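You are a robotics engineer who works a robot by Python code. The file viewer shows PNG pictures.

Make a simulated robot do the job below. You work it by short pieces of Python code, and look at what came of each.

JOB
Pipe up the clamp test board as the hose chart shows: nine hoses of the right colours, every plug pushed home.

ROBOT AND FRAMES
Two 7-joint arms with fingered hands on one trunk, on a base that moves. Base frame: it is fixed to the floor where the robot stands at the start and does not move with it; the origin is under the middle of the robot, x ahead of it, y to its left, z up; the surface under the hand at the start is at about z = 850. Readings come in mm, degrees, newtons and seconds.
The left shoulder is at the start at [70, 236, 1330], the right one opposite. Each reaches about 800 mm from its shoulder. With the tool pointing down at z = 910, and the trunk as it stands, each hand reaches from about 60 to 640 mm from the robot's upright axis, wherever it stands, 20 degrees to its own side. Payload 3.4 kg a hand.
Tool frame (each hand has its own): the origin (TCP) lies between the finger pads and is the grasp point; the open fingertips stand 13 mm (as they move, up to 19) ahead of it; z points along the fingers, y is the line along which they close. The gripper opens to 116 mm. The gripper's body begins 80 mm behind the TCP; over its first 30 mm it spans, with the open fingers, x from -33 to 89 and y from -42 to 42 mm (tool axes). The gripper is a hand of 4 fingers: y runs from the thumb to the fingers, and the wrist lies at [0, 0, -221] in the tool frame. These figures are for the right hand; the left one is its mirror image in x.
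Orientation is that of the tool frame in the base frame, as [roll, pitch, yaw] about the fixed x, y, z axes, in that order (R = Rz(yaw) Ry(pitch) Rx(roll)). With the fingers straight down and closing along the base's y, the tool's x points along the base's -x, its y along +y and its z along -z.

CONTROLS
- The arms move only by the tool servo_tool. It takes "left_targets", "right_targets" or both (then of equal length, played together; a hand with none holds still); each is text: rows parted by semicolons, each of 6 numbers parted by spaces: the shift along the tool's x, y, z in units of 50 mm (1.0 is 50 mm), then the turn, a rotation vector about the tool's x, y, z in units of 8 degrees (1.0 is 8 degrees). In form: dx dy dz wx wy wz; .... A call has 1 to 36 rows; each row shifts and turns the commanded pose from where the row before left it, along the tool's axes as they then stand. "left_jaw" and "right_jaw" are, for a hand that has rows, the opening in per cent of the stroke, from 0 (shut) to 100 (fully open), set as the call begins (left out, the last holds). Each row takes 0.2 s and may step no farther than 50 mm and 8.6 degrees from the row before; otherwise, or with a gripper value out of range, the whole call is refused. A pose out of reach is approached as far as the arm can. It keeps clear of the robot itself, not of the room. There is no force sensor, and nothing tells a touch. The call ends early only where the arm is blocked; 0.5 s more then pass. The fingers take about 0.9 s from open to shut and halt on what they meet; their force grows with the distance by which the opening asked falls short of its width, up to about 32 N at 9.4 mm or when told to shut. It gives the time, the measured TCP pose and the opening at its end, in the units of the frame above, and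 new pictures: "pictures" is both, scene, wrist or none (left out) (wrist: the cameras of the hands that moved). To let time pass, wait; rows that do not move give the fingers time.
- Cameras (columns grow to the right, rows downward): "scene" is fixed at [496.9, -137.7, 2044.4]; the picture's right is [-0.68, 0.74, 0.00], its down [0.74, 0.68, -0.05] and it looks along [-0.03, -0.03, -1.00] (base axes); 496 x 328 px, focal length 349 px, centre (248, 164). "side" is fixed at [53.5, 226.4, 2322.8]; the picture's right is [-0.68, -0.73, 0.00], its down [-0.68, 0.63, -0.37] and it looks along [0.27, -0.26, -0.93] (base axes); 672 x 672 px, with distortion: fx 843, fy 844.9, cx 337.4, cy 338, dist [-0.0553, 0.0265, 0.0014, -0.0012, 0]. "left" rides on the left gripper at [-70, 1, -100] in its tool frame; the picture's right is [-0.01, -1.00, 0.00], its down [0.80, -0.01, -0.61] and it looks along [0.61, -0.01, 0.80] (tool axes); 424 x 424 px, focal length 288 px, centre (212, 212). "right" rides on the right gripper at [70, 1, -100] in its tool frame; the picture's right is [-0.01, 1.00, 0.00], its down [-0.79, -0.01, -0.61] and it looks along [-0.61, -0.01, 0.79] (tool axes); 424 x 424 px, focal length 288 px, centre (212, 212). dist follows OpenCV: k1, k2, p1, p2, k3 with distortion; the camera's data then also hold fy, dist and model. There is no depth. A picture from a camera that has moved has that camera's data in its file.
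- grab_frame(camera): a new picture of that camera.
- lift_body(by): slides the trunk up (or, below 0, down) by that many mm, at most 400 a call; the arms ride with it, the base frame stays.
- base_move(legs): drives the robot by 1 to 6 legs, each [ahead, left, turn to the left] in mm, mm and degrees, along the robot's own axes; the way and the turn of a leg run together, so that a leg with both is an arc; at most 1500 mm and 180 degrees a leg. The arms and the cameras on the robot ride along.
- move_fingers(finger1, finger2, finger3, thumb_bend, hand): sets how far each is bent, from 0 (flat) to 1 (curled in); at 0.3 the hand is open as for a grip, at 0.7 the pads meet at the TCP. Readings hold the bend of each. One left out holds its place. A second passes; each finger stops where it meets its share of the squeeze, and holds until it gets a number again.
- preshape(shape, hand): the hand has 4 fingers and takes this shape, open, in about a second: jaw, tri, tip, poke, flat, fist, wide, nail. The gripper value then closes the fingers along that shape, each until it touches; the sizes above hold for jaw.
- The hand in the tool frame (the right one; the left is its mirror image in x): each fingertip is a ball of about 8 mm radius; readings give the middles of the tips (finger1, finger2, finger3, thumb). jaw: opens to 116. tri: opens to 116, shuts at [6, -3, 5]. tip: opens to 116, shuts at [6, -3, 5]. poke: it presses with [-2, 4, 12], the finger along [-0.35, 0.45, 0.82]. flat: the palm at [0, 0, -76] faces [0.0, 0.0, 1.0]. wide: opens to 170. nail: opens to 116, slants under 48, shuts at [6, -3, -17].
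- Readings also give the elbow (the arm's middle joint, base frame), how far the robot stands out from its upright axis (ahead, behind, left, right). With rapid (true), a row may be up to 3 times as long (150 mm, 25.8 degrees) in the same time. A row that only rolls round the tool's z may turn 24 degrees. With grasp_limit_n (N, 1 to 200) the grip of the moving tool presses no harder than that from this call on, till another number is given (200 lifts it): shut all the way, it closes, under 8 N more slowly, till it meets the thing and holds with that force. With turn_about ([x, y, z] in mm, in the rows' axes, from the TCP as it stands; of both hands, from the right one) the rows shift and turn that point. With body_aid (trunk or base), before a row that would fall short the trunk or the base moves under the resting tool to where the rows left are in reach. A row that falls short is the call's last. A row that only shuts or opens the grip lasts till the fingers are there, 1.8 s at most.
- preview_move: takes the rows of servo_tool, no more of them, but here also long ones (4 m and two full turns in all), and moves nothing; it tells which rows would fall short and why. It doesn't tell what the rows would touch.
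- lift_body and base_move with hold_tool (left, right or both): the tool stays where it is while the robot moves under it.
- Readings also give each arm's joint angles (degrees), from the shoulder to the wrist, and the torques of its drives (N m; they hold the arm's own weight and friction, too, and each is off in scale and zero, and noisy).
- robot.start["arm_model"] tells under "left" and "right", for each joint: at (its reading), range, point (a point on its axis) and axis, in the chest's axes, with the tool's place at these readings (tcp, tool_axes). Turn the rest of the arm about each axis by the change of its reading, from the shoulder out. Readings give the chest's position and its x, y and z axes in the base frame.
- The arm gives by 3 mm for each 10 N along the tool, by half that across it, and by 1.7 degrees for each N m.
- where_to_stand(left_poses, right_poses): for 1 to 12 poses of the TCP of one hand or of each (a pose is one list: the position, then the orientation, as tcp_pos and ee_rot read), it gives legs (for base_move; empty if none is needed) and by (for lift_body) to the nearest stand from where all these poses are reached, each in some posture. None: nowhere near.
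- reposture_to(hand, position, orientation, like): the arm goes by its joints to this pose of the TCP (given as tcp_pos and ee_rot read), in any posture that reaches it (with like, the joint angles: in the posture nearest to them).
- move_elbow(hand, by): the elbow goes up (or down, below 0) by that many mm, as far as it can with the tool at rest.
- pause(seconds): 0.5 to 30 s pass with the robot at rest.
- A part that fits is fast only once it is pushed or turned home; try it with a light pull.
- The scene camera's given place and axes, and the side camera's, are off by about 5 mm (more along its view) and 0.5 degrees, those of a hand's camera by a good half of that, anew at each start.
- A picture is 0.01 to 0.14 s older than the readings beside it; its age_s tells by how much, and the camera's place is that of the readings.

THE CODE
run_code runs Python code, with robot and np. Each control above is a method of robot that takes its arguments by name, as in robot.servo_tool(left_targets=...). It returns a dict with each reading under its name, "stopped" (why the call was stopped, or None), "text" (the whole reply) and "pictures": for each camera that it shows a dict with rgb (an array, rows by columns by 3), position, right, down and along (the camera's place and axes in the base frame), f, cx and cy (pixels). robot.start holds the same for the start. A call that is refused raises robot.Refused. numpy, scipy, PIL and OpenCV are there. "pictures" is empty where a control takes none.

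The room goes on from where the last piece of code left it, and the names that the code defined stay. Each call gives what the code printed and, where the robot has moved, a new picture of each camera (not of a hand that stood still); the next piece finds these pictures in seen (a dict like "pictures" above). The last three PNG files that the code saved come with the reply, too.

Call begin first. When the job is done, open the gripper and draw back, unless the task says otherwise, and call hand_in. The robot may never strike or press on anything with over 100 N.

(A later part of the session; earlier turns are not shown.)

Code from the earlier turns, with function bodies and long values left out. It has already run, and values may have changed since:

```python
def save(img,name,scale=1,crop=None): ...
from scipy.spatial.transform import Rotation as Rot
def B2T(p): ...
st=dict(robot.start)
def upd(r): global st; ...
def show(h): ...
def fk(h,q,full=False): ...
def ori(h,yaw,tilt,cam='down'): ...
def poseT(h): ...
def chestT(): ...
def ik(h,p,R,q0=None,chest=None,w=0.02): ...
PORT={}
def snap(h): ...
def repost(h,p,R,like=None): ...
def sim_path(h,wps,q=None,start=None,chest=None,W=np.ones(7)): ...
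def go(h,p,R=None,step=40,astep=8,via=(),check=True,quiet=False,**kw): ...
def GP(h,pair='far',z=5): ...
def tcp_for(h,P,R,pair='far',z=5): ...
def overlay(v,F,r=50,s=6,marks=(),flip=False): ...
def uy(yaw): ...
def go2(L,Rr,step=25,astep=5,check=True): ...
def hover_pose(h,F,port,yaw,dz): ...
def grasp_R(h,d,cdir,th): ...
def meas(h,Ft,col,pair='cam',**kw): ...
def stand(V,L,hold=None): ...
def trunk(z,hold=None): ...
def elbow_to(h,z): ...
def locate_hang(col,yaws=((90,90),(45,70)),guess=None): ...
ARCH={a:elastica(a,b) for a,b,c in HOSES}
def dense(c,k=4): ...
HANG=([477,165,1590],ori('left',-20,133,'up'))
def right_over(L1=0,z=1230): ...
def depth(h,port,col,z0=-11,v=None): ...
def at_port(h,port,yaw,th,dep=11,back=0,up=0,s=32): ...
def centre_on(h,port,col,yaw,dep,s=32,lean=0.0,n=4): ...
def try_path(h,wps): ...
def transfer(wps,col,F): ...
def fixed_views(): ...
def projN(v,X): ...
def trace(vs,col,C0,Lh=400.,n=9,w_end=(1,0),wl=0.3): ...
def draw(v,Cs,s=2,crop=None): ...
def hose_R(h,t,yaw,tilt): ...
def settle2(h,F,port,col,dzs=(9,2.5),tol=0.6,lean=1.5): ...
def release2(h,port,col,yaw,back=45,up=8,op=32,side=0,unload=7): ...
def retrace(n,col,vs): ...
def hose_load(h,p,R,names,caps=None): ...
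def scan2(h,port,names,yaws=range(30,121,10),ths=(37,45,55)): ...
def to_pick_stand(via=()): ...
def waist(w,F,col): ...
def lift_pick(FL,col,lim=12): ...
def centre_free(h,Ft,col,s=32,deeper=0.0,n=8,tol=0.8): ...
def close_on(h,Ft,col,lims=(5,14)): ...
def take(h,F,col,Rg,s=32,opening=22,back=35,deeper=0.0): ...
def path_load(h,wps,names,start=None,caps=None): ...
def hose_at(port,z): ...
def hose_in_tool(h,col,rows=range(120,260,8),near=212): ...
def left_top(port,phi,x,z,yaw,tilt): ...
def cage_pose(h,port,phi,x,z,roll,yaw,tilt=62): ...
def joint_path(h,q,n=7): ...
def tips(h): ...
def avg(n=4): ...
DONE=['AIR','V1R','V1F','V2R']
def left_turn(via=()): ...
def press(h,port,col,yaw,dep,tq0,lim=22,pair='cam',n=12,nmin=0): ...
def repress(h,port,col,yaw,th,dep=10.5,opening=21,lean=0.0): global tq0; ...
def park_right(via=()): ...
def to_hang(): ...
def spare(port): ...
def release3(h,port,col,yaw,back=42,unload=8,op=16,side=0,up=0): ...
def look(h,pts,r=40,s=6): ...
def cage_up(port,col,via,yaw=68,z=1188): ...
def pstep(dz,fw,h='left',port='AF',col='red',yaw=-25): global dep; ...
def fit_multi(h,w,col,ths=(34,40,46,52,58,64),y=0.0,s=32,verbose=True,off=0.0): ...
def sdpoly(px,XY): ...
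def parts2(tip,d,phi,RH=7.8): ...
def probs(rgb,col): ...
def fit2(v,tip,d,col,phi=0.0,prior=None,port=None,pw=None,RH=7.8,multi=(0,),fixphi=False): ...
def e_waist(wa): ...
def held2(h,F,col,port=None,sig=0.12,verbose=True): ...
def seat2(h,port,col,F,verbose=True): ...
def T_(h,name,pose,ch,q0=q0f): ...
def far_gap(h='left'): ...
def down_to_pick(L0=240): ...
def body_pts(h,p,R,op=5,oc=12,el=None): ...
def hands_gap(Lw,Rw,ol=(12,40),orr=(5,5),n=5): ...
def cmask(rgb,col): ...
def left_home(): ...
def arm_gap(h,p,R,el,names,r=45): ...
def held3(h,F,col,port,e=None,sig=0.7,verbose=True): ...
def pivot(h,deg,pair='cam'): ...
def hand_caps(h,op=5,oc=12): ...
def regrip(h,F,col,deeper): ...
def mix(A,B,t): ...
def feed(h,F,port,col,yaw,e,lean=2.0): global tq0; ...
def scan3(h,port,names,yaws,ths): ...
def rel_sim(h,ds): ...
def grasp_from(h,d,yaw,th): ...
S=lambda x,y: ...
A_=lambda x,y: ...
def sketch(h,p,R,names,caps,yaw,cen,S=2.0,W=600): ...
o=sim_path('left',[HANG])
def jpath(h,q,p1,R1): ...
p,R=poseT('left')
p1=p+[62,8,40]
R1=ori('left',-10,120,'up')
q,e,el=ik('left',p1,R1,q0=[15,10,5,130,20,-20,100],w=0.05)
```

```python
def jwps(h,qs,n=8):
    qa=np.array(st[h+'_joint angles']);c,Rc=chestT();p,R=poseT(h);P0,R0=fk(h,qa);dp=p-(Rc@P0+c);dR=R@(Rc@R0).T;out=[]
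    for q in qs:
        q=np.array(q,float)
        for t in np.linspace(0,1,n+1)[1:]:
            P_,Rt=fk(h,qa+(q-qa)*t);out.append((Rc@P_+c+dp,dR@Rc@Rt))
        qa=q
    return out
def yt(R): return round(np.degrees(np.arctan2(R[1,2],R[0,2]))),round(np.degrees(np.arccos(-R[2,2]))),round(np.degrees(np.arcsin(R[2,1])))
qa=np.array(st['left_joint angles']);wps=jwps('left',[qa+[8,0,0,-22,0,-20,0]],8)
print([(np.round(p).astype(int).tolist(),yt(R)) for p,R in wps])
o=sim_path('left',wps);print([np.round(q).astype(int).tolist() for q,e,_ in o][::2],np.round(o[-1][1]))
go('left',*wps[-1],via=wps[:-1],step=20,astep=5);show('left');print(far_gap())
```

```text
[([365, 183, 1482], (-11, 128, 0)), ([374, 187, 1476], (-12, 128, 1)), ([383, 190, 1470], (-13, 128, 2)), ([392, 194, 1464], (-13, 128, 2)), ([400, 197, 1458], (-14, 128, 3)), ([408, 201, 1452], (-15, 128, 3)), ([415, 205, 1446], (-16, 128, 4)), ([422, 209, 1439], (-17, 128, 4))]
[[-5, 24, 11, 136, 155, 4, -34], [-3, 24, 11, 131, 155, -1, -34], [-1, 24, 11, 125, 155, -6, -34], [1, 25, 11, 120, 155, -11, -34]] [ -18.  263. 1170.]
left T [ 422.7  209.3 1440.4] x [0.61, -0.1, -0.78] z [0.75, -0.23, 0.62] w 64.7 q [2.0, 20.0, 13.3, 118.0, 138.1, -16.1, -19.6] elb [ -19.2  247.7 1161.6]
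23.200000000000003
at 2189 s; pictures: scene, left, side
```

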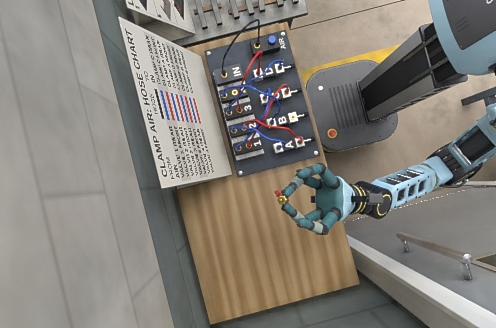

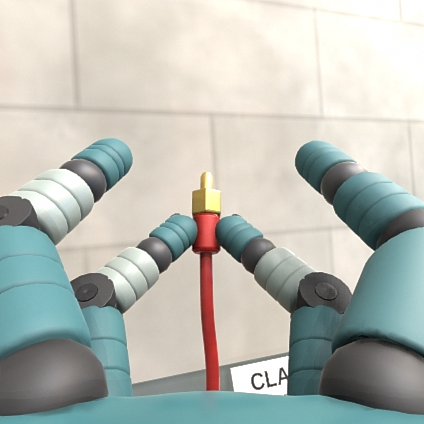

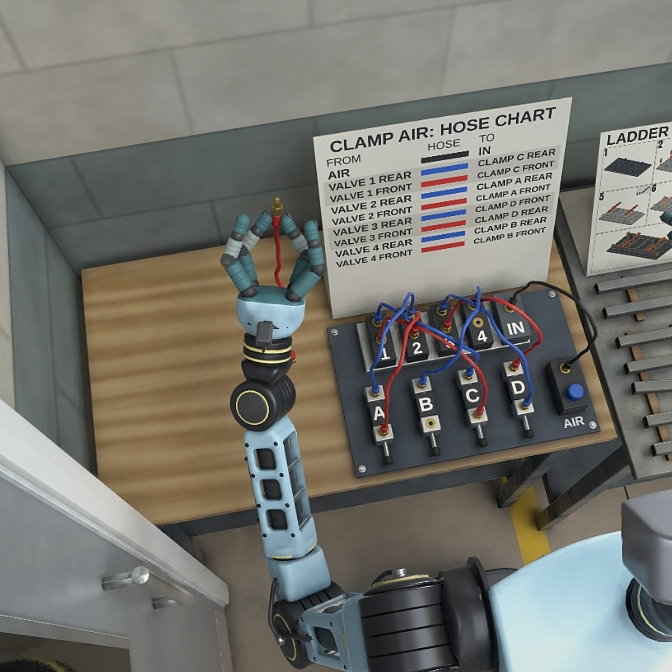

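```python
upd(robot.move_elbow(hand='left',by=-18.));show('left')
wps=[([410,175,1520],ori('left',-28,124,'up')),([396,142,1586],ori('left',-24,124,'up'))]
o=sim_path('left',wps);print([(np.round(q).astype(int).tolist(),np.round(e).astype(int).tolist()) for q,e,_ in o])
```

```text
left T [ 422.7  209.2 1440.6] x [0.61, -0.1, -0.78] z [0.75, -0.23, 0.62] w 64.7 q [7.3, 3.7, 20.9, 118.1, 106.3, -29.4, 2.5] elb [   8.1  172.3 1147.4]
[([8, 9, 19, 119, 103, -27, 11], [10, 193, 1152]), ([9, 14, 17, 121, 100, -24, 20], [12, 215, 1158]), ([9, 19, 16, 122, 97, -22, 30], [16, 237, 1166]), ([11, 23, 14, 123, 94, -21, 39], [20, 258, 1176]), ([13, 27, 13, 123, 90, -21, 48], [26, 274, 1187]), ([14, 30, 12, 125, 80, -18, 60], [30, 284, 1194]), ([16, 29, 11, 127, 69, -20, 70], [40, 278, 1195]), ([19, 25, 11, 128, 61, -25, 75], [54, 263, 1193]), ([22, 22, 10, 129, 54, -29, 79], [69, 249, 1193]), ([25, 19, 10, 130, 49, -32, 82], [82, 236, 1195])]
at 2190 s; pictures: scene, side
```

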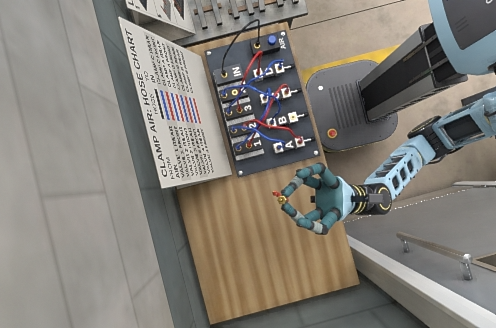

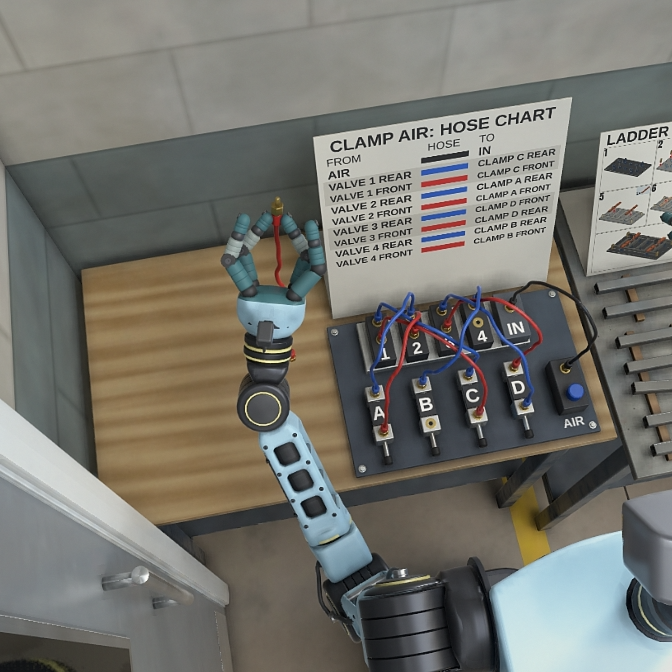

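```python
def go_safe(wps,seg=45,Lmax=290,step=16,**kw):
    for p1,R1 in wps:
        A=poseT('left');B=(np.array(p1,float),A[1] if R1 is None else R1)
        n=int(np.ceil(max(np.linalg.norm(B[0]-A[0])/seg,np.degrees(Rot.from_matrix(A[1].T@B[1]).magnitude())/12)))
        for i in range(1,n+1):
            go('left',*mix(A,B,i/n),step=step,astep=5,**kw);e=B2T(st['left_elbow']);print('   elbow',np.round(e),'q',np.round(st['left_joint angles']).astype(int).tolist())
            if e[1]>Lmax: upd(robot.move_elbow(hand='left',by=-25.));print('   lowered',np.round(B2T(st['left_elbow'])))
go_safe(wps);show('left');print(far_gap())
stand(-45,-65,'right');show('left');show('right');print(far_gap())
```

```text
elbow [  13.  225. 1157.] q [8, 15, 17, 122, 99, -24, 24]
   elbow [  30.  276. 1188.] q [13, 27, 14, 124, 88, -21, 51]
   elbow [  47.  265. 1191.] q [18, 25, 12, 128, 64, -24, 72]
   elbow [  85.  230. 1194.] q [26, 18, 10, 131, 48, -34, 82]
left T [ 395.4  141.3 1586.9] x [0.51, -0.23, -0.83] z [0.76, -0.33, 0.56] w 64.7 q [25.6, 17.6, 10.1, 131.3, 47.8, -34.0, 81.9] elb [  84.7  230.2 1194.3]
23.200000000000003
stand [ -47.   -64.4 1415.1]
left T [ 474.   168.1 1586.4] x [0.51, -0.23, -0.83] z [0.76, -0.33, 0.56] w 64.7 q [25.4, 17.7, 10.1, 131.2, 48.0, -33.8, 81.8] elb [ 162.9  258.1 1197. ]
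right T [ 469.2 -409.8 1206.7] x [-0.51, -0.42, -0.75] z [0.57, 0.48, -0.67] w 45.1 q [11.6, 30.8, 20.9, 106.2, -114.8, 90.8, 50.9] elb [  88.7 -448.  1195.8]
23.200000000000003
at 2198 s; pictures: scene, left, side
```

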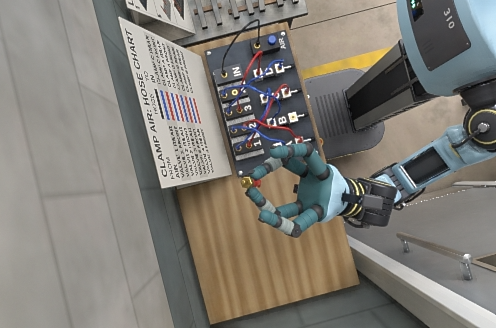

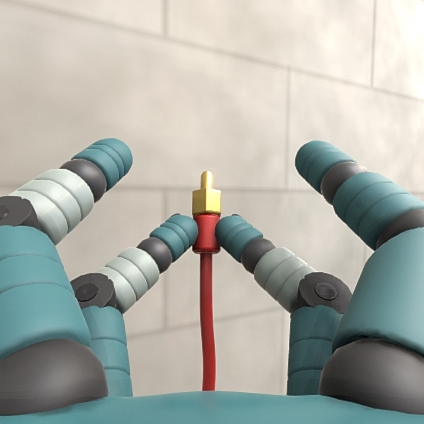

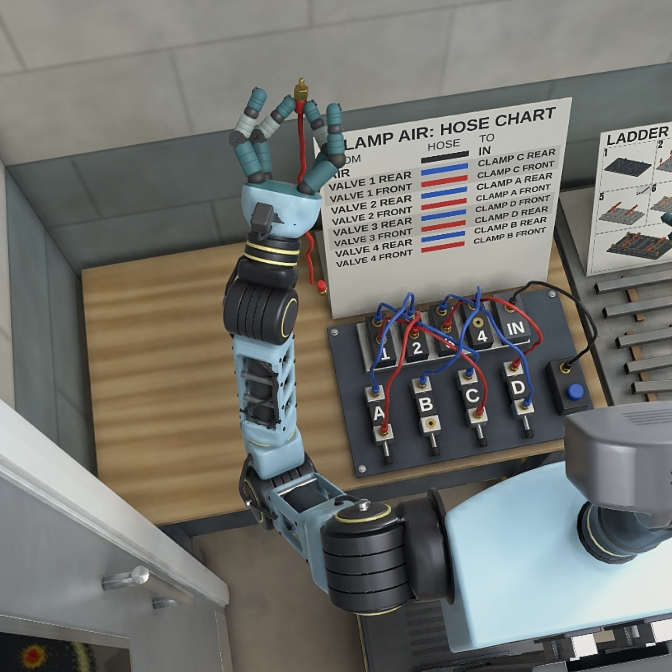

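```python
go('right',[440,-420,1200],ori('right',30,45));right_over();elbow_to('right',1285);show('right')
upd(robot.pause(seconds=3))
F,vs=locate_hang('red',yaws=((40,80),(80,80)))
save(np.hstack([overlay(v,F,50,5) for v in vs]),'p.png');show('right')
```

```text
right T [ 452.1   -0.4 1227.5] x [-0.34, -0.72, -0.61] z [0.26, 0.55, -0.79] w 45.1 q [42.1, 3.8, -36.5, 100.8, -136.3, 92.9, 78.6] elb [ 219.4 -302.3 1226.6]
right T [ 452.1   -0.5 1227.5] x [-0.34, -0.72, -0.61] z [0.26, 0.55, -0.79] w 45.2 q [56.1, 17.7, -53.7, 100.9, -120.5, 79.0, 89.8] elb [ 249.2 -366.4 1280.5]
  left at [ 475.9  171.5 1587.1] chest [ -44.9  -59.8 1415.5]
  left at [ 475.9  171.5 1587.1] chest [ -44.3  -61.4 1416.1]
hang [ 473.9  174.2 1121. ] [-4.1  2.6 -1.2] [0.022, -0.004, -1.0] [1.15, 1.11]
right T [ 463.2  103.2 1176.6] x [-0.14, -0.78, -0.62] z [0.11, 0.61, -0.79] w 45.2 q [61.9, 0.6, -63.2, 72.6, -112.9, 67.5, 69.4] elb [ 264.8 -280.7 1296.8]
at 2219 s; pictures: scene, right, side, p.png
```

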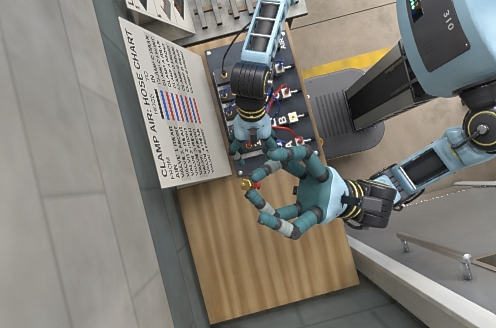

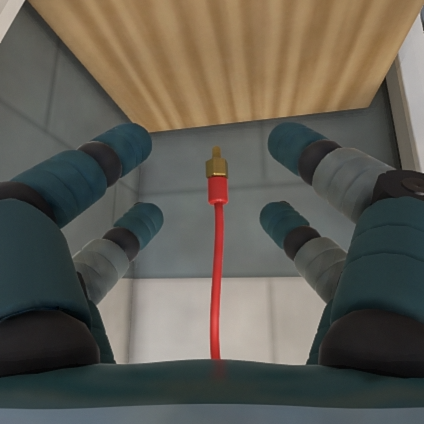

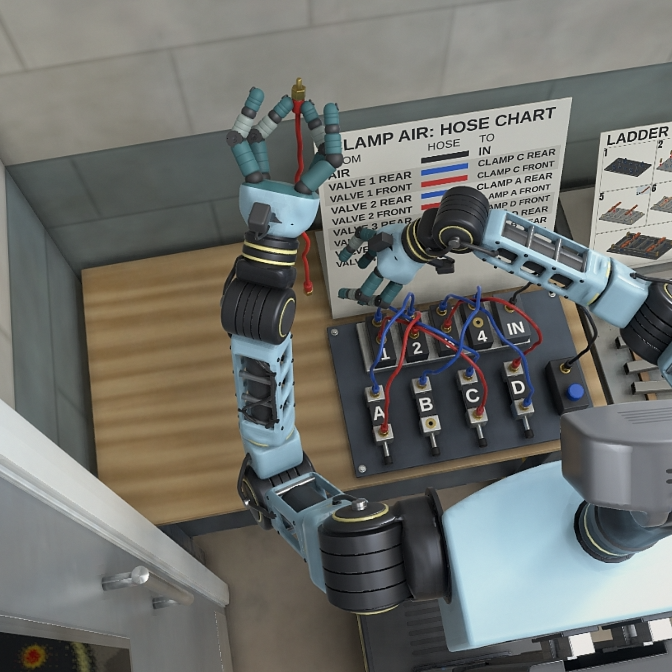

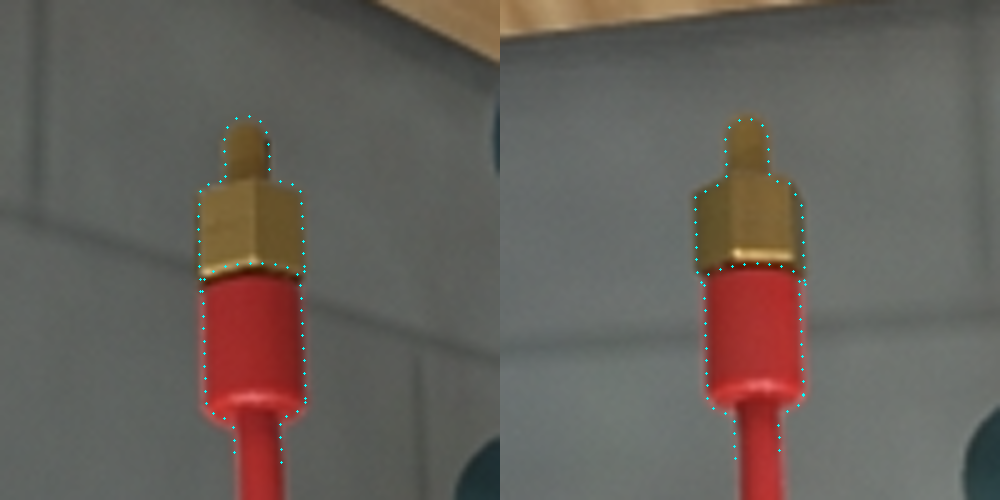

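```python
Rg=grasp_R('right',F['d'],-uy(64),54);pg=F['tip']-32*F['d']-Rg@GP('right','cam',4.5)
print(path_load('right',[(pg-35*uy(64),Rg),(pg,Rg)],DONE,caps=hand_caps('right',20,20)),hands_gap([poseT('left')],[(pg,Rg)]))
FR,ims=take('right',F,'red',Rg,deeper=-0.1);show('right')
save(np.hstack(ims),'p.png');print(far_gap())
```

```text
['F 0.0  cap0 z0 | gap 74 chart 151', 'F 0.0  cap0 z0 | gap 75 chart 144'] [169]
  along -0.4 toward cam -0.4 y 0.4  swing 0.2 [1.06]
  grip 5 [0.68, 0.71, 0.71, 0.67] [[18.5, 11.7, 4.9], [-18.9, 5.5, 3.5], [-20.2, -5.6, 4.1], [18.8, -12.7, 5.7]]
  in hand: s 31.8  beyond pads 1.0  y -0.6  th 53.2  side lean 1.0  width 4.9 sc [1.08]
     hex 28
     waist 11.7
  grip 14 [0.68, 0.72, 0.71, 0.67] [[18.5, 11.7, 4.9], [-19.0, 5.0, 2.7], [-19.0, -4.8, 3.3], [19.0, -12.2, 3.7]]
  in hand: s 31.9  beyond pads 1.1  y -1.0  th 53.1  side lean -0.2  width 5.7 sc [1.08]
     hex 27
     waist 10.8
right T [ 476.9  180.3 1169.9] x [-0.24, -0.53, -0.81] z [0.36, 0.73, -0.58] w 5.7 q [53.7, -6.6, -65.5, 70.8, -135.6, 46.0, 89.9] elb [ 242.2 -244.1 1265.4]
23.200000000000003
at 2225 s; pictures: scene, right, side, p.png
```

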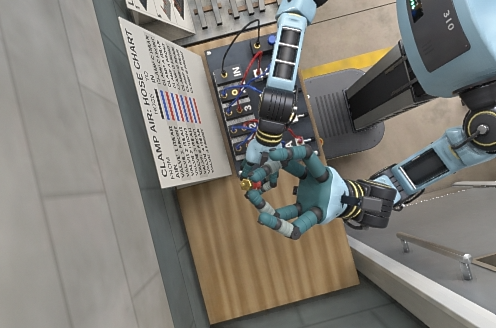

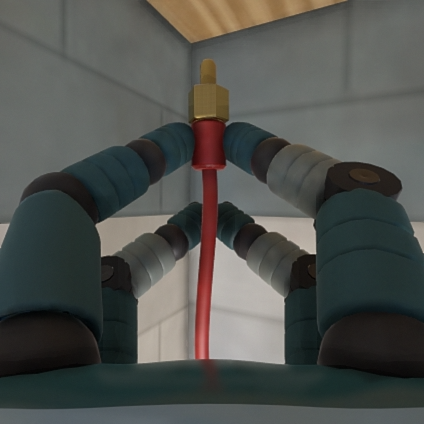

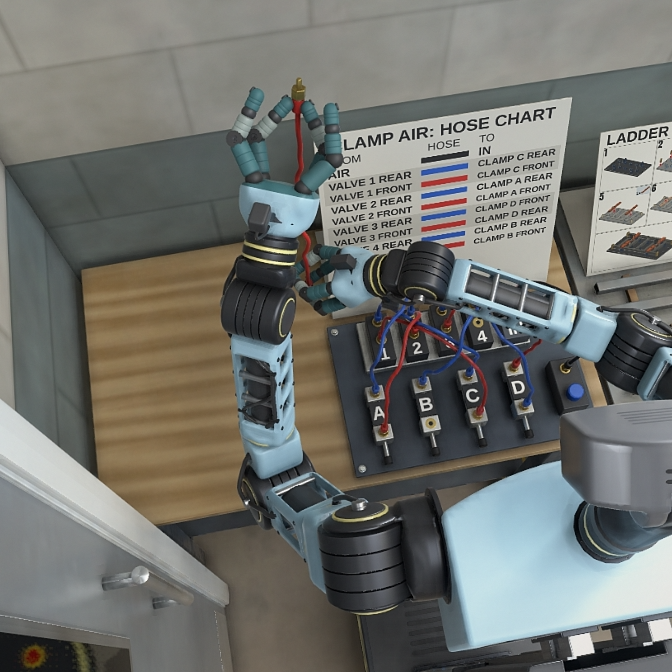

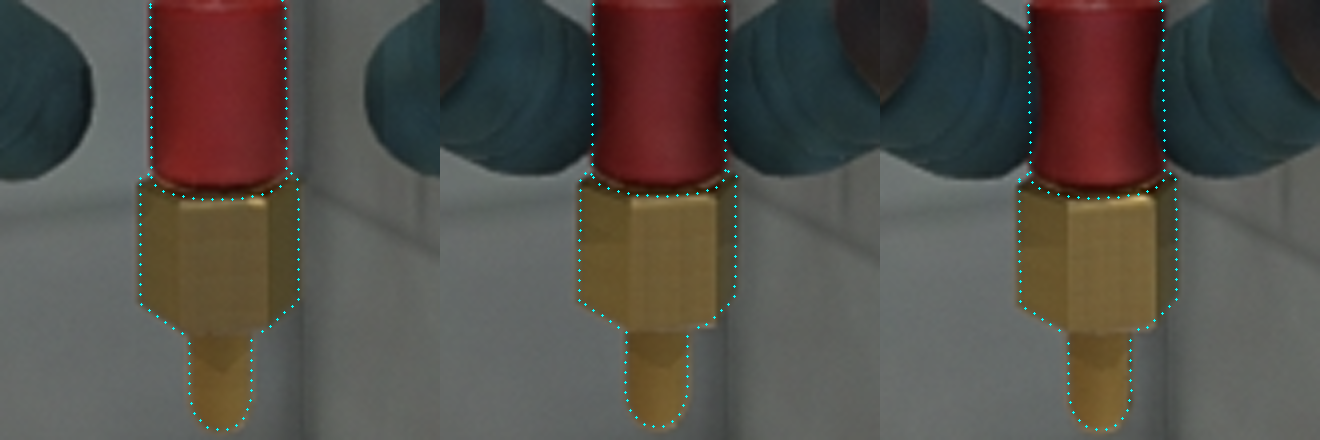

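```python
FR,ims=regrip('right',FR,'red',0.6);show('right')
save(np.hstack(ims),'p.png');print(far_gap())
```

```text
moved 0.5317951963783741
  grip 5 [0.68, 0.7, 0.71, 0.66] [[18.6, 11.5, 5.5], [-19.4, 7.0, 5.0], [-18.7, -3.6, 4.8], [19.0, -14.2, 5.8]]
  in hand: s 31.1  beyond pads -1.6  y -1.1  th 53.3  side lean 0.6  width 5.2 sc [1.06]
     hex 29
     waist 12.4
  grip 14 [0.68, 0.71, 0.72, 0.66] [[18.6, 10.6, 4.2], [-19.0, 7.1, 4.1], [-18.3, -3.1, 4.2], [18.7, -13.5, 4.8]]
  in hand: s 31.7  beyond pads -1.6  y -1.1  th 53.2  side lean -0.0  width 5.5 sc [1.06]
     hex 29
     waist 11.9
right T [ 477.2  180.8 1170. ] x [-0.24, -0.53, -0.81] z [0.36, 0.73, -0.58] w 5.5 q [53.7, -6.7, -65.5, 70.6, -135.5, 46.0, 89.8] elb [ 242.  -242.5 1263.1]
23.200000000000003
at 2230 s; pictures: scene, side, p.png
```

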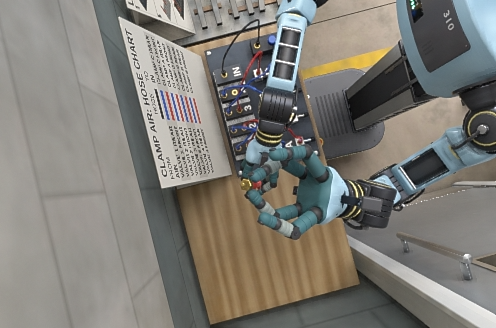

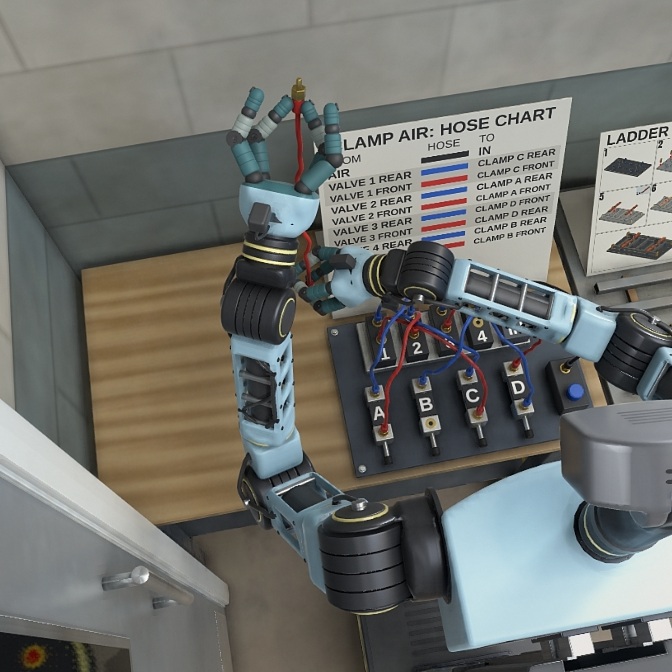

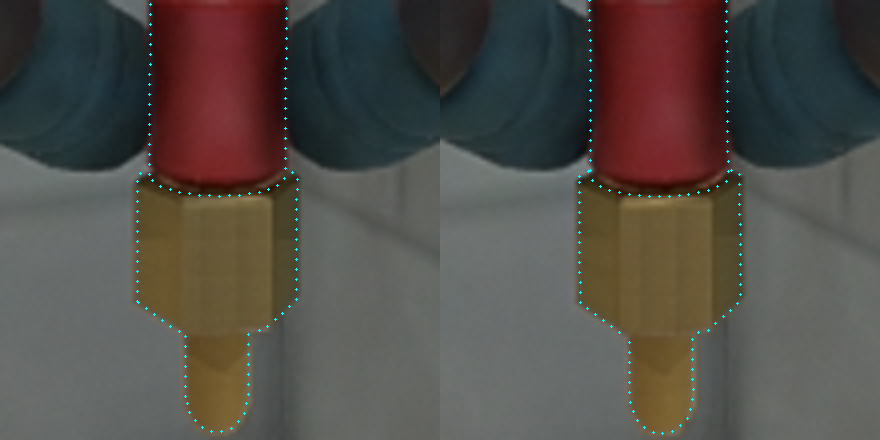

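```python
def v4f_wps(yaw=45,lyaw=-32,lt=116,steps=((200,95),(200,35),(165,12),(110,0),(50,0),(0,0)),lat=0):
    H,Rh=hover_pose('right',FR,'V4F',yaw,14);Rw=[];Lw=[]
    for s,up in steps:
        p=H-s*Rh[:,2]+[0,0,up]+lat*uy(yaw+90);Rw.append((p,Rh));tip=p+Rh@FR['tip']
        Rl=ori('left',lyaw,lt,'up');Lw.append((tcp_for('left',tip+[4,2,436 if s>0 else 420]+min(s,100)*0.2*uy(yaw),Rl,'far',4),Rl))
    return Lw,Rw
Lw,Rw=v4f_wps()
for l,r in zip(Lw,Rw): print(np.round(l[0]),np.round(r[0]))
for r in path_load('right',Rw[1:],DONE,start=Rw[0]): print(r)
for ch in ([-125,-140,1415],[-125,-140,1320],[-125,-170,1340]):
    print(ch)
    for h,W,q0 in (('left',Lw,[25,10,-30,125,-20,-30,120]),('right',Rw,[35,35,-40,115,-130,55,90])):
        q,e,el=ik(h,*W[0],q0=q0,chest=ch);o=sim_path(h,W[1:],q=q,start=W[0],chest=ch)
        print('  ',h,np.round(q).astype(int).tolist(),round(e,1),[np.round(q).astype(int).tolist() for q,e,_ in o][3::5],np.round(o[-1][0]).astype(int).tolist(),np.round(o[-1][1]))
```

```text
[ 359. -221. 1591.] [ 357. -236. 1189.]
[ 359. -221. 1531.] [ 357. -236. 1129.]
[ 379. -201. 1487.] [ 376. -216. 1085.]
[ 410. -170. 1442.] [ 408. -185. 1040.]
[ 437. -143. 1406.] [ 441. -151. 1004.]
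[ 458. -122. 1360.] [ 470. -123.  974.]
F 0.0  cap0 z0 | gap 8 chart 251
F 0.2 AIR cap4 z1096 | gap -12 chart 217
F 0.3 AIR cap14 z1091 | gap -24 chart 171
F 0.3 AIR cap14 z1091 | gap -24 chart 127
F 0.3 V3F cap15 z1047 | gap -22 chart 89
[-125, -140, 1415]
   left [43, -9, -39, 121, -16, -48, 117] 0.0 [[31, -5, -42, 124, -22, -40, 120], [23, 4, -37, 121, -22, -25, 124], [18, 9, -30, 113, -21, -10, 128]] [15, 9, -26, 106, -22, 1, 128] [  40.  126. 1159.]
   right [21, 50, -34, 127, -130, 54, 97] 0.0 [[16, 48, -37, 122, -135, 46, 93], [19, 36, -44, 105, -139, 40, 88], [28, 21, -50, 80, -138, 31, 80]] [34, 12, -54, 61, -131, 25, 72] [ 104. -411. 1198.]
[-125, -140, 1320]
   left [62, -14, -32, 113, -7, -58, 115] 0.0 [[50, -10, -37, 119, -12, -53, 117], [39, 0, -35, 121, -10, -40, 119], [33, 10, -31, 117, -6, -25, 120]] [28, 13, -29, 113, -6, -15, 121] [  92.  142. 1093.]
   right [35, 48, -29, 131, -120, 68, 102] 0.0 [[26, 49, -32, 129, -127, 59, 99], [26, 39, -40, 116, -136, 53, 94], [31, 25, -47, 95, -140, 46, 89]] [35, 17, -50, 81, -140, 40, 85] [ 106. -438. 1111.]
[-125, -170, 1340]
   left [58, -8, -31, 119, -4, -58, 115] 0.0 [[46, -4, -35, 125, -9, -51, 117], [35, 7, -32, 125, -7, -37, 119], [28, 15, -28, 120, -3, -21, 120]] [24, 18, -26, 114, -3, -11, 121] [  75.  136. 1108.]
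   right [34, 42, -34, 130, -128, 69, 104] 0.0 [[26, 44, -37, 128, -134, 60, 101], [27, 34, -45, 113, -142, 52, 97], [32, 20, -50, 90, -144, 43, 91]] [36, 12, -53, 74, -143, 37, 87] [ 112. -443. 1130.]
at 2230 s; pictures: none, as the robot has not moved
```

```python
pl,Rl=poseT('left');pr,Rr=poseT('right');Pl=pl+Rl@GP('left','far',4);R1=ori('left',-28,118,'up')
go2([(tcp_for('left',Pl,R1,'far',4),R1)],[(pr+[0,0,20],Rr)],step=8,astep=2.5);show('left')
stand(-125,-140);show('left');show('right');print(far_gap())
Lw,Rw=v4f_wps(lyaw=-30,lt=114)
print(path_load('right',Rw[:1],DONE),hands_gap(Lw[:1],Rw[:1]))
for h,W in (('left',Lw),('right',Rw)):
    o=sim_path(h,W[:1]);print([np.round(q).astype(int).tolist() for q,e,_ in o][::4],np.round(o[-1][0]),np.round(o[-1][1]))
w,FR=meas('right',FR,'red','cam');print(waist(w,FR,'red'))
```

```text
left T [ 476.8  170.6 1588.1] x [0.41, -0.22, -0.88] z [0.78, -0.41, 0.47] w 64.7 q [28.9, 22.9, 11.5, 130.0, 54.1, -41.2, 84.8] elb [ 173.   281.6 1211.5]
stand [-127.9 -142.2 1416.5]
left T [ 393.    85.1 1588.9] x [0.41, -0.22, -0.88] z [0.78, -0.42, 0.47] w 64.7 q [28.7, 22.8, 11.5, 130.2, 54.0, -41.3, 84.8] elb [  87.6  201.4 1209.4]
right T [ 395.8   98.3 1193. ] x [-0.24, -0.53, -0.81] z [0.37, 0.72, -0.58] w 5.6 q [55.3, -6.5, -64.4, 72.5, -135.1, 48.6, 90.9] elb [ 166.6 -324.1 1274.1]
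23.200000000000003
['F 0.0  cap0 z0 | gap 63 chart 233'] [172]
[[29, 21, 9, 131, 50, -42, 86], [32, 12, -1, 134, 34, -46, 92], [34, 3, -11, 135, 19, -49, 95], [35, -5, -21, 132, 5, -50, 97], [35, -14, -29, 127, -7, -50, 99]] [ 35. -20. -35. 121. -15. -48. 101.] [ 104.  -19. 1225.]
[[54, -4, -64, 76, -136, 49, 92], [50, 8, -62, 91, -138, 53, 97], [46, 18, -60, 103, -139, 55, 101], [42, 29, -56, 112, -138, 56, 102], [38, 40, -52, 120, -135, 54, 103], [33, 52, -47, 126, -131, 50, 104]] [  32.   56.  -46.  127. -129.   48.  104.] [  39. -594. 1281.]
  in hand: s 31.7  beyond pads -1.2  y -1.4  th 52.7  side lean -0.6  width 5.6 sc [1.01]
     hex 28
12.1
at 2234 s; pictures: scene, right, left, side
```

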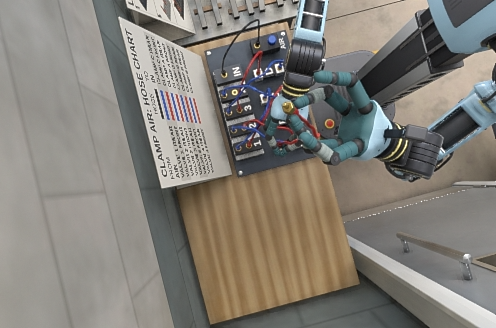

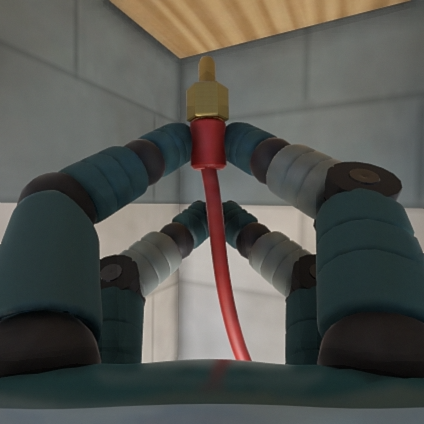

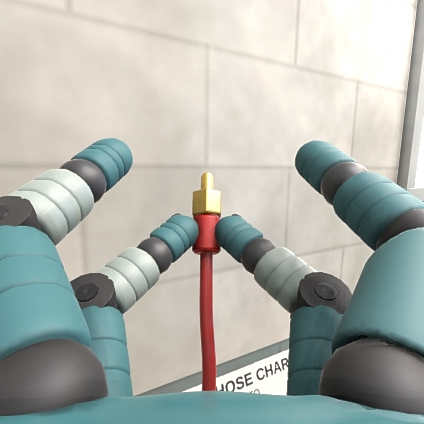

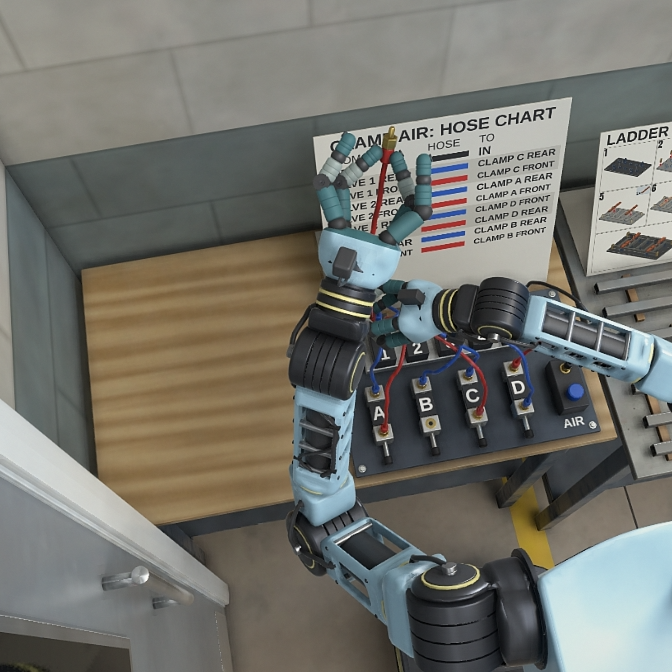

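```python
A=(poseT('left'),poseT('right'))
go2([mix(A[0],Lw[0],0.55)],[mix(A[1],Rw[0],0.55)],step=16);show('left');show('right')
elbow_to('right',st['right_elbow'][2]-55);elbow_to('left',st['left_elbow'][2]+15)
go2(Lw[:1],Rw[:1],step=16);show('left');show('right');print(far_gap())
w,FR=meas('right',FR,'red','cam');print(waist(w,FR,'red'))
```

```text
left T [ 375.9  -81.5 1590.4] x [0.38, -0.21, -0.9] z [0.79, -0.44, 0.44] w 64.7 q [34.7, -1.4, -15.5, 134.4, 12.7, -51.0, 95.4] elb [ 123.5   75.1 1207.8]
right T [ 376.2  -86.  1188.8] x [-0.34, -0.48, -0.8] z [0.48, 0.64, -0.59] w 5.4 q [42.5, 26.6, -56.8, 111.6, -139.2, 56.6, 102.5] elb [ 120.1 -482.1 1235.9]
left T [ 363.5 -219.7 1590.4] x [0.35, -0.21, -0.91] z [0.79, -0.46, 0.41] w 64.7 q [42.9, -9.7, -38.5, 122.3, -16.7, -52.3, 115.8] elb [ 138.7   28.4 1235.4]
right T [ 359.3 -235.1 1188. ] x [-0.43, -0.42, -0.8] z [0.56, 0.57, -0.6] w 5.4 q [12.8, 36.8, -22.8, 127.4, -133.1, 64.0, 87.5] elb [  12.3 -536.8 1202.5]
23.200000000000003
  in hand: s 31.7  beyond pads -3.5  y -1.5  th 52.1  side lean 0.4  width 5.4 sc [1.15]
     hex -30
12.0
at 2244 s; pictures: scene, right, left, side
```

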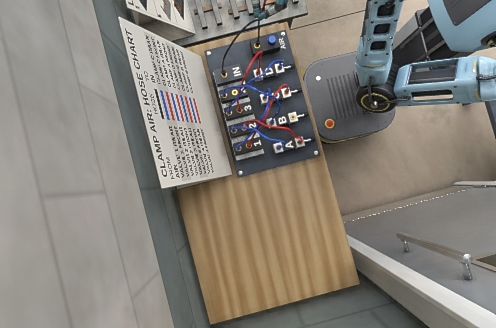

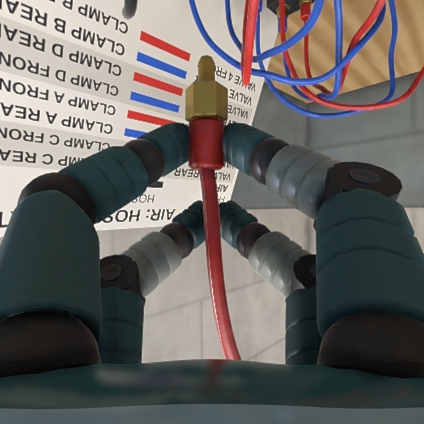

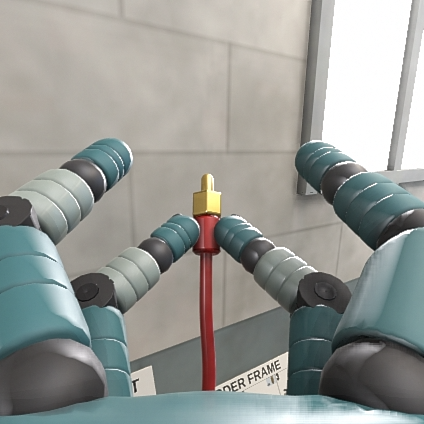

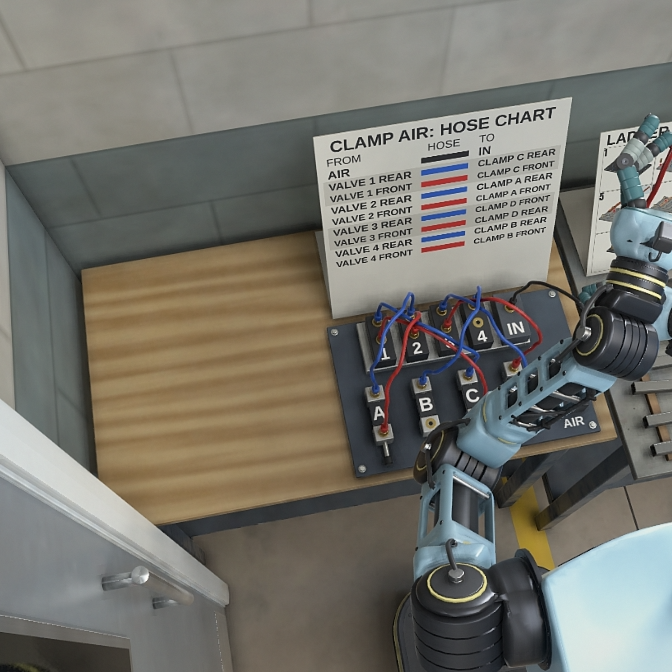

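```python
trunk(chestT()[0][2]-35,'both');trunk(chestT()[0][2]-58);show('left');show('right');print(chestT()[0],far_gap())
v=snap('right');save(draw(v,[dense(ARCH[n],6) for n in ('AIR','V3F','V4R','V3R')]+[PORT['V4F'][None]],2),'p.png')
for r in path_load('right',Rw[2:],DONE): print(r)
```

```text
left T [ 362.3 -219.4 1533.3] x [0.35, -0.21, -0.91] z [0.79, -0.46, 0.41] w 64.7 q [49.9, -12.3, -36.0, 119.7, -13.5, -56.5, 114.5] elb [ 158.8   13.9 1170.4]
right T [ 359.5 -235.6 1131. ] x [-0.43, -0.42, -0.8] z [0.56, 0.57, -0.6] w 5.2 q [17.6, 36.4, -21.6, 129.6, -130.7, 69.8, 90.5] elb [  29.4 -532.9 1116.2]
[-125.1 -142.  1322.3] 23.200000000000003
F 0.2 AIR cap4 z1096 | gap -12 chart 217
F 0.3 AIR cap14 z1091 | gap -24 chart 171
F 0.3 AIR cap14 z1091 | gap -24 chart 127
F 0.3 V3F cap15 z1047 | gap -22 chart 89
at 2247 s; pictures: scene, right, left, side, p.png
```

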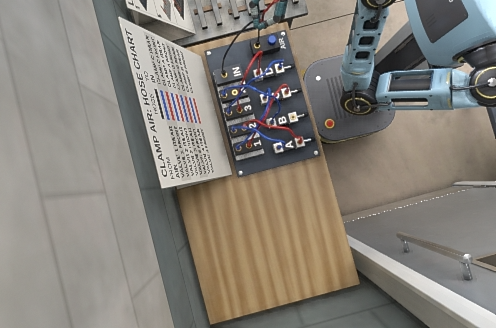

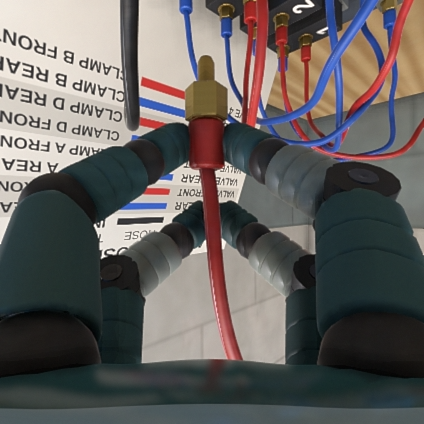

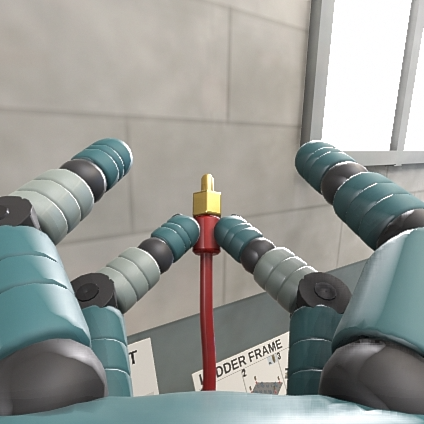

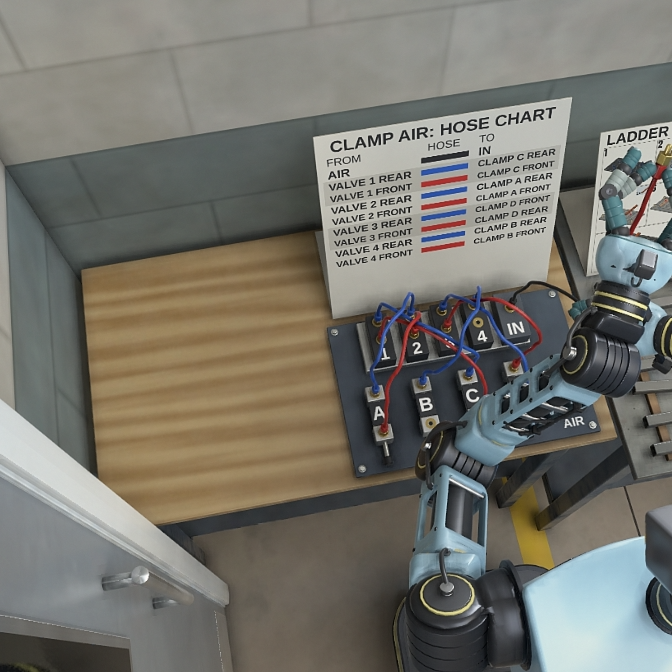

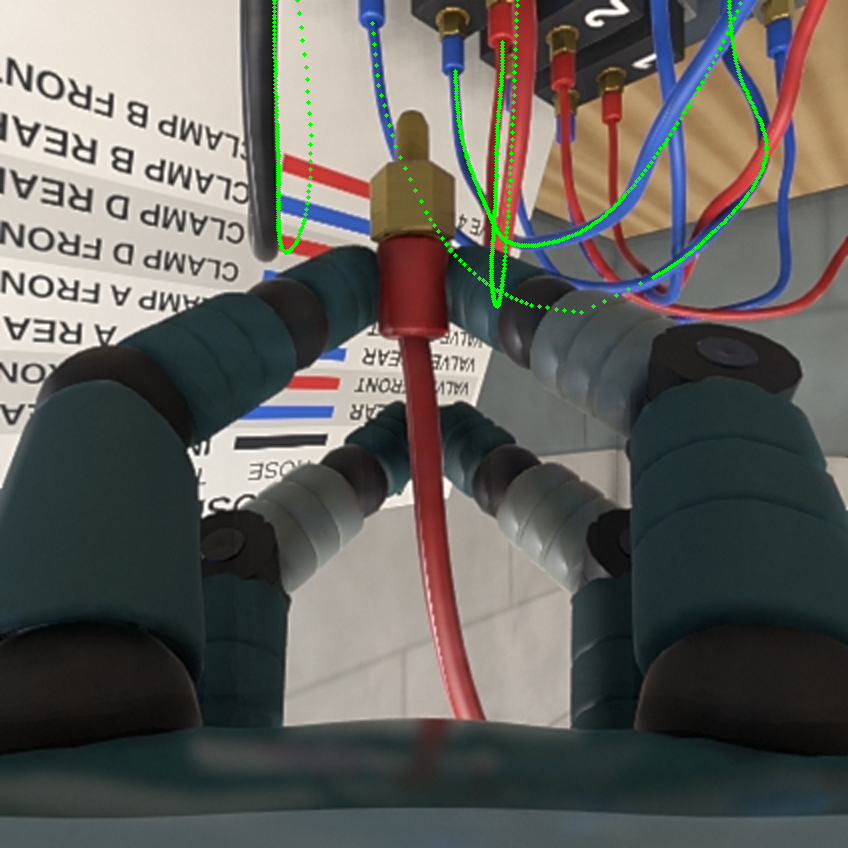

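```python
def v4f_one(s,up,lat,lyaw=-30,lt=114,h=436):
    H,Rh=hover_pose('right',FR,'V4F',45,14) if Rfix is None else Rfix
    p=H-s*Rh[:,2]+[0,0,up]+lat*uy(135);tip=p+Rh@FR['tip'];Rl=ori('left',lyaw,lt,'up')
    return (tcp_for('left',tip+[4,2,h]+min(s,200)*0.12*uy(45),Rl,'far',4),Rl),(p,Rh)
Rfix=None;Rfix=hover_pose('right',FR,'V4F',45,14);print(Rfix[0],yt(Rfix[1]))
W=[v4f_one(*x) for x in ((248,6,4),(200,0,5),(165,0,3))]
for r in path_load('right',[w[1] for w in W],DONE): print(r)
go2([W[0][0]],[W[0][1]],step=10);show('left');show('right');v1=snap('right')
go2([W[1][0]],[W[1][1]],step=9);v2=snap('right')
go2([W[2][0]],[W[2][1]],step=9);v3=snap('right');show('left');show('right')
w,FR=meas('right',FR,'red','cam');print(waist(w,FR,'red'),far_gap())
save(np.hstack([v1['rgb'],v2['rgb'],v3['rgb']]),'p.png',1.5)
a,b=fixed_views();save(b['rgb'],'q.png',7,crop=(205,0,325,130))
```

```text
[ 471.2 -120.1  973.2] (45, 52, 0)
F 0.0  cap0 z0 | gap 13 chart 258
F 0.1 AIR cap4 z1089 | gap -8 chart 240
F 0.1 AIR cap4 z1089 | gap -10 chart 213
left T [ 332.6 -239.8 1534.1] x [0.35, -0.21, -0.91] z [0.79, -0.45, 0.41] w 64.7 q [54.5, -10.2, -42.8, 121.2, -18.0, -62.5, 123.3] elb [ 172.6   23.8 1188. ]
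right T [ 326.9 -254.5 1129.9] x [-0.43, -0.44, -0.79] z [0.56, 0.55, -0.62] w 5.2 q [11.0, 41.6, -16.6, 136.7, -128.8, 70.3, 91.5] elb [   3.6 -554.8 1120.9]
left T [ 378.3 -196.6 1477.7] x [0.35, -0.2, -0.91] z [0.79, -0.45, 0.41] w 64.7 q [44.2, 1.0, -39.3, 123.7, -15.0, -50.0, 124.3] elb [ 151.7   75.4 1142.3]
right T [ 377.  -210.5 1073. ] x [-0.43, -0.43, -0.79] z [0.56, 0.56, -0.61] w 5.2 q [16.4, 31.4, -28.4, 121.1, -138.4, 63.2, 87.1] elb [  27.4 -508.6 1098.2]
  in hand: s 32.0  beyond pads -2.9  y -1.5  th 53.7  side lean 0.7  width 5.2 sc [1.12]
     hex -29
12.1 11.7
at 2251 s; pictures: scene, right, left, side, p.png, q.png
```

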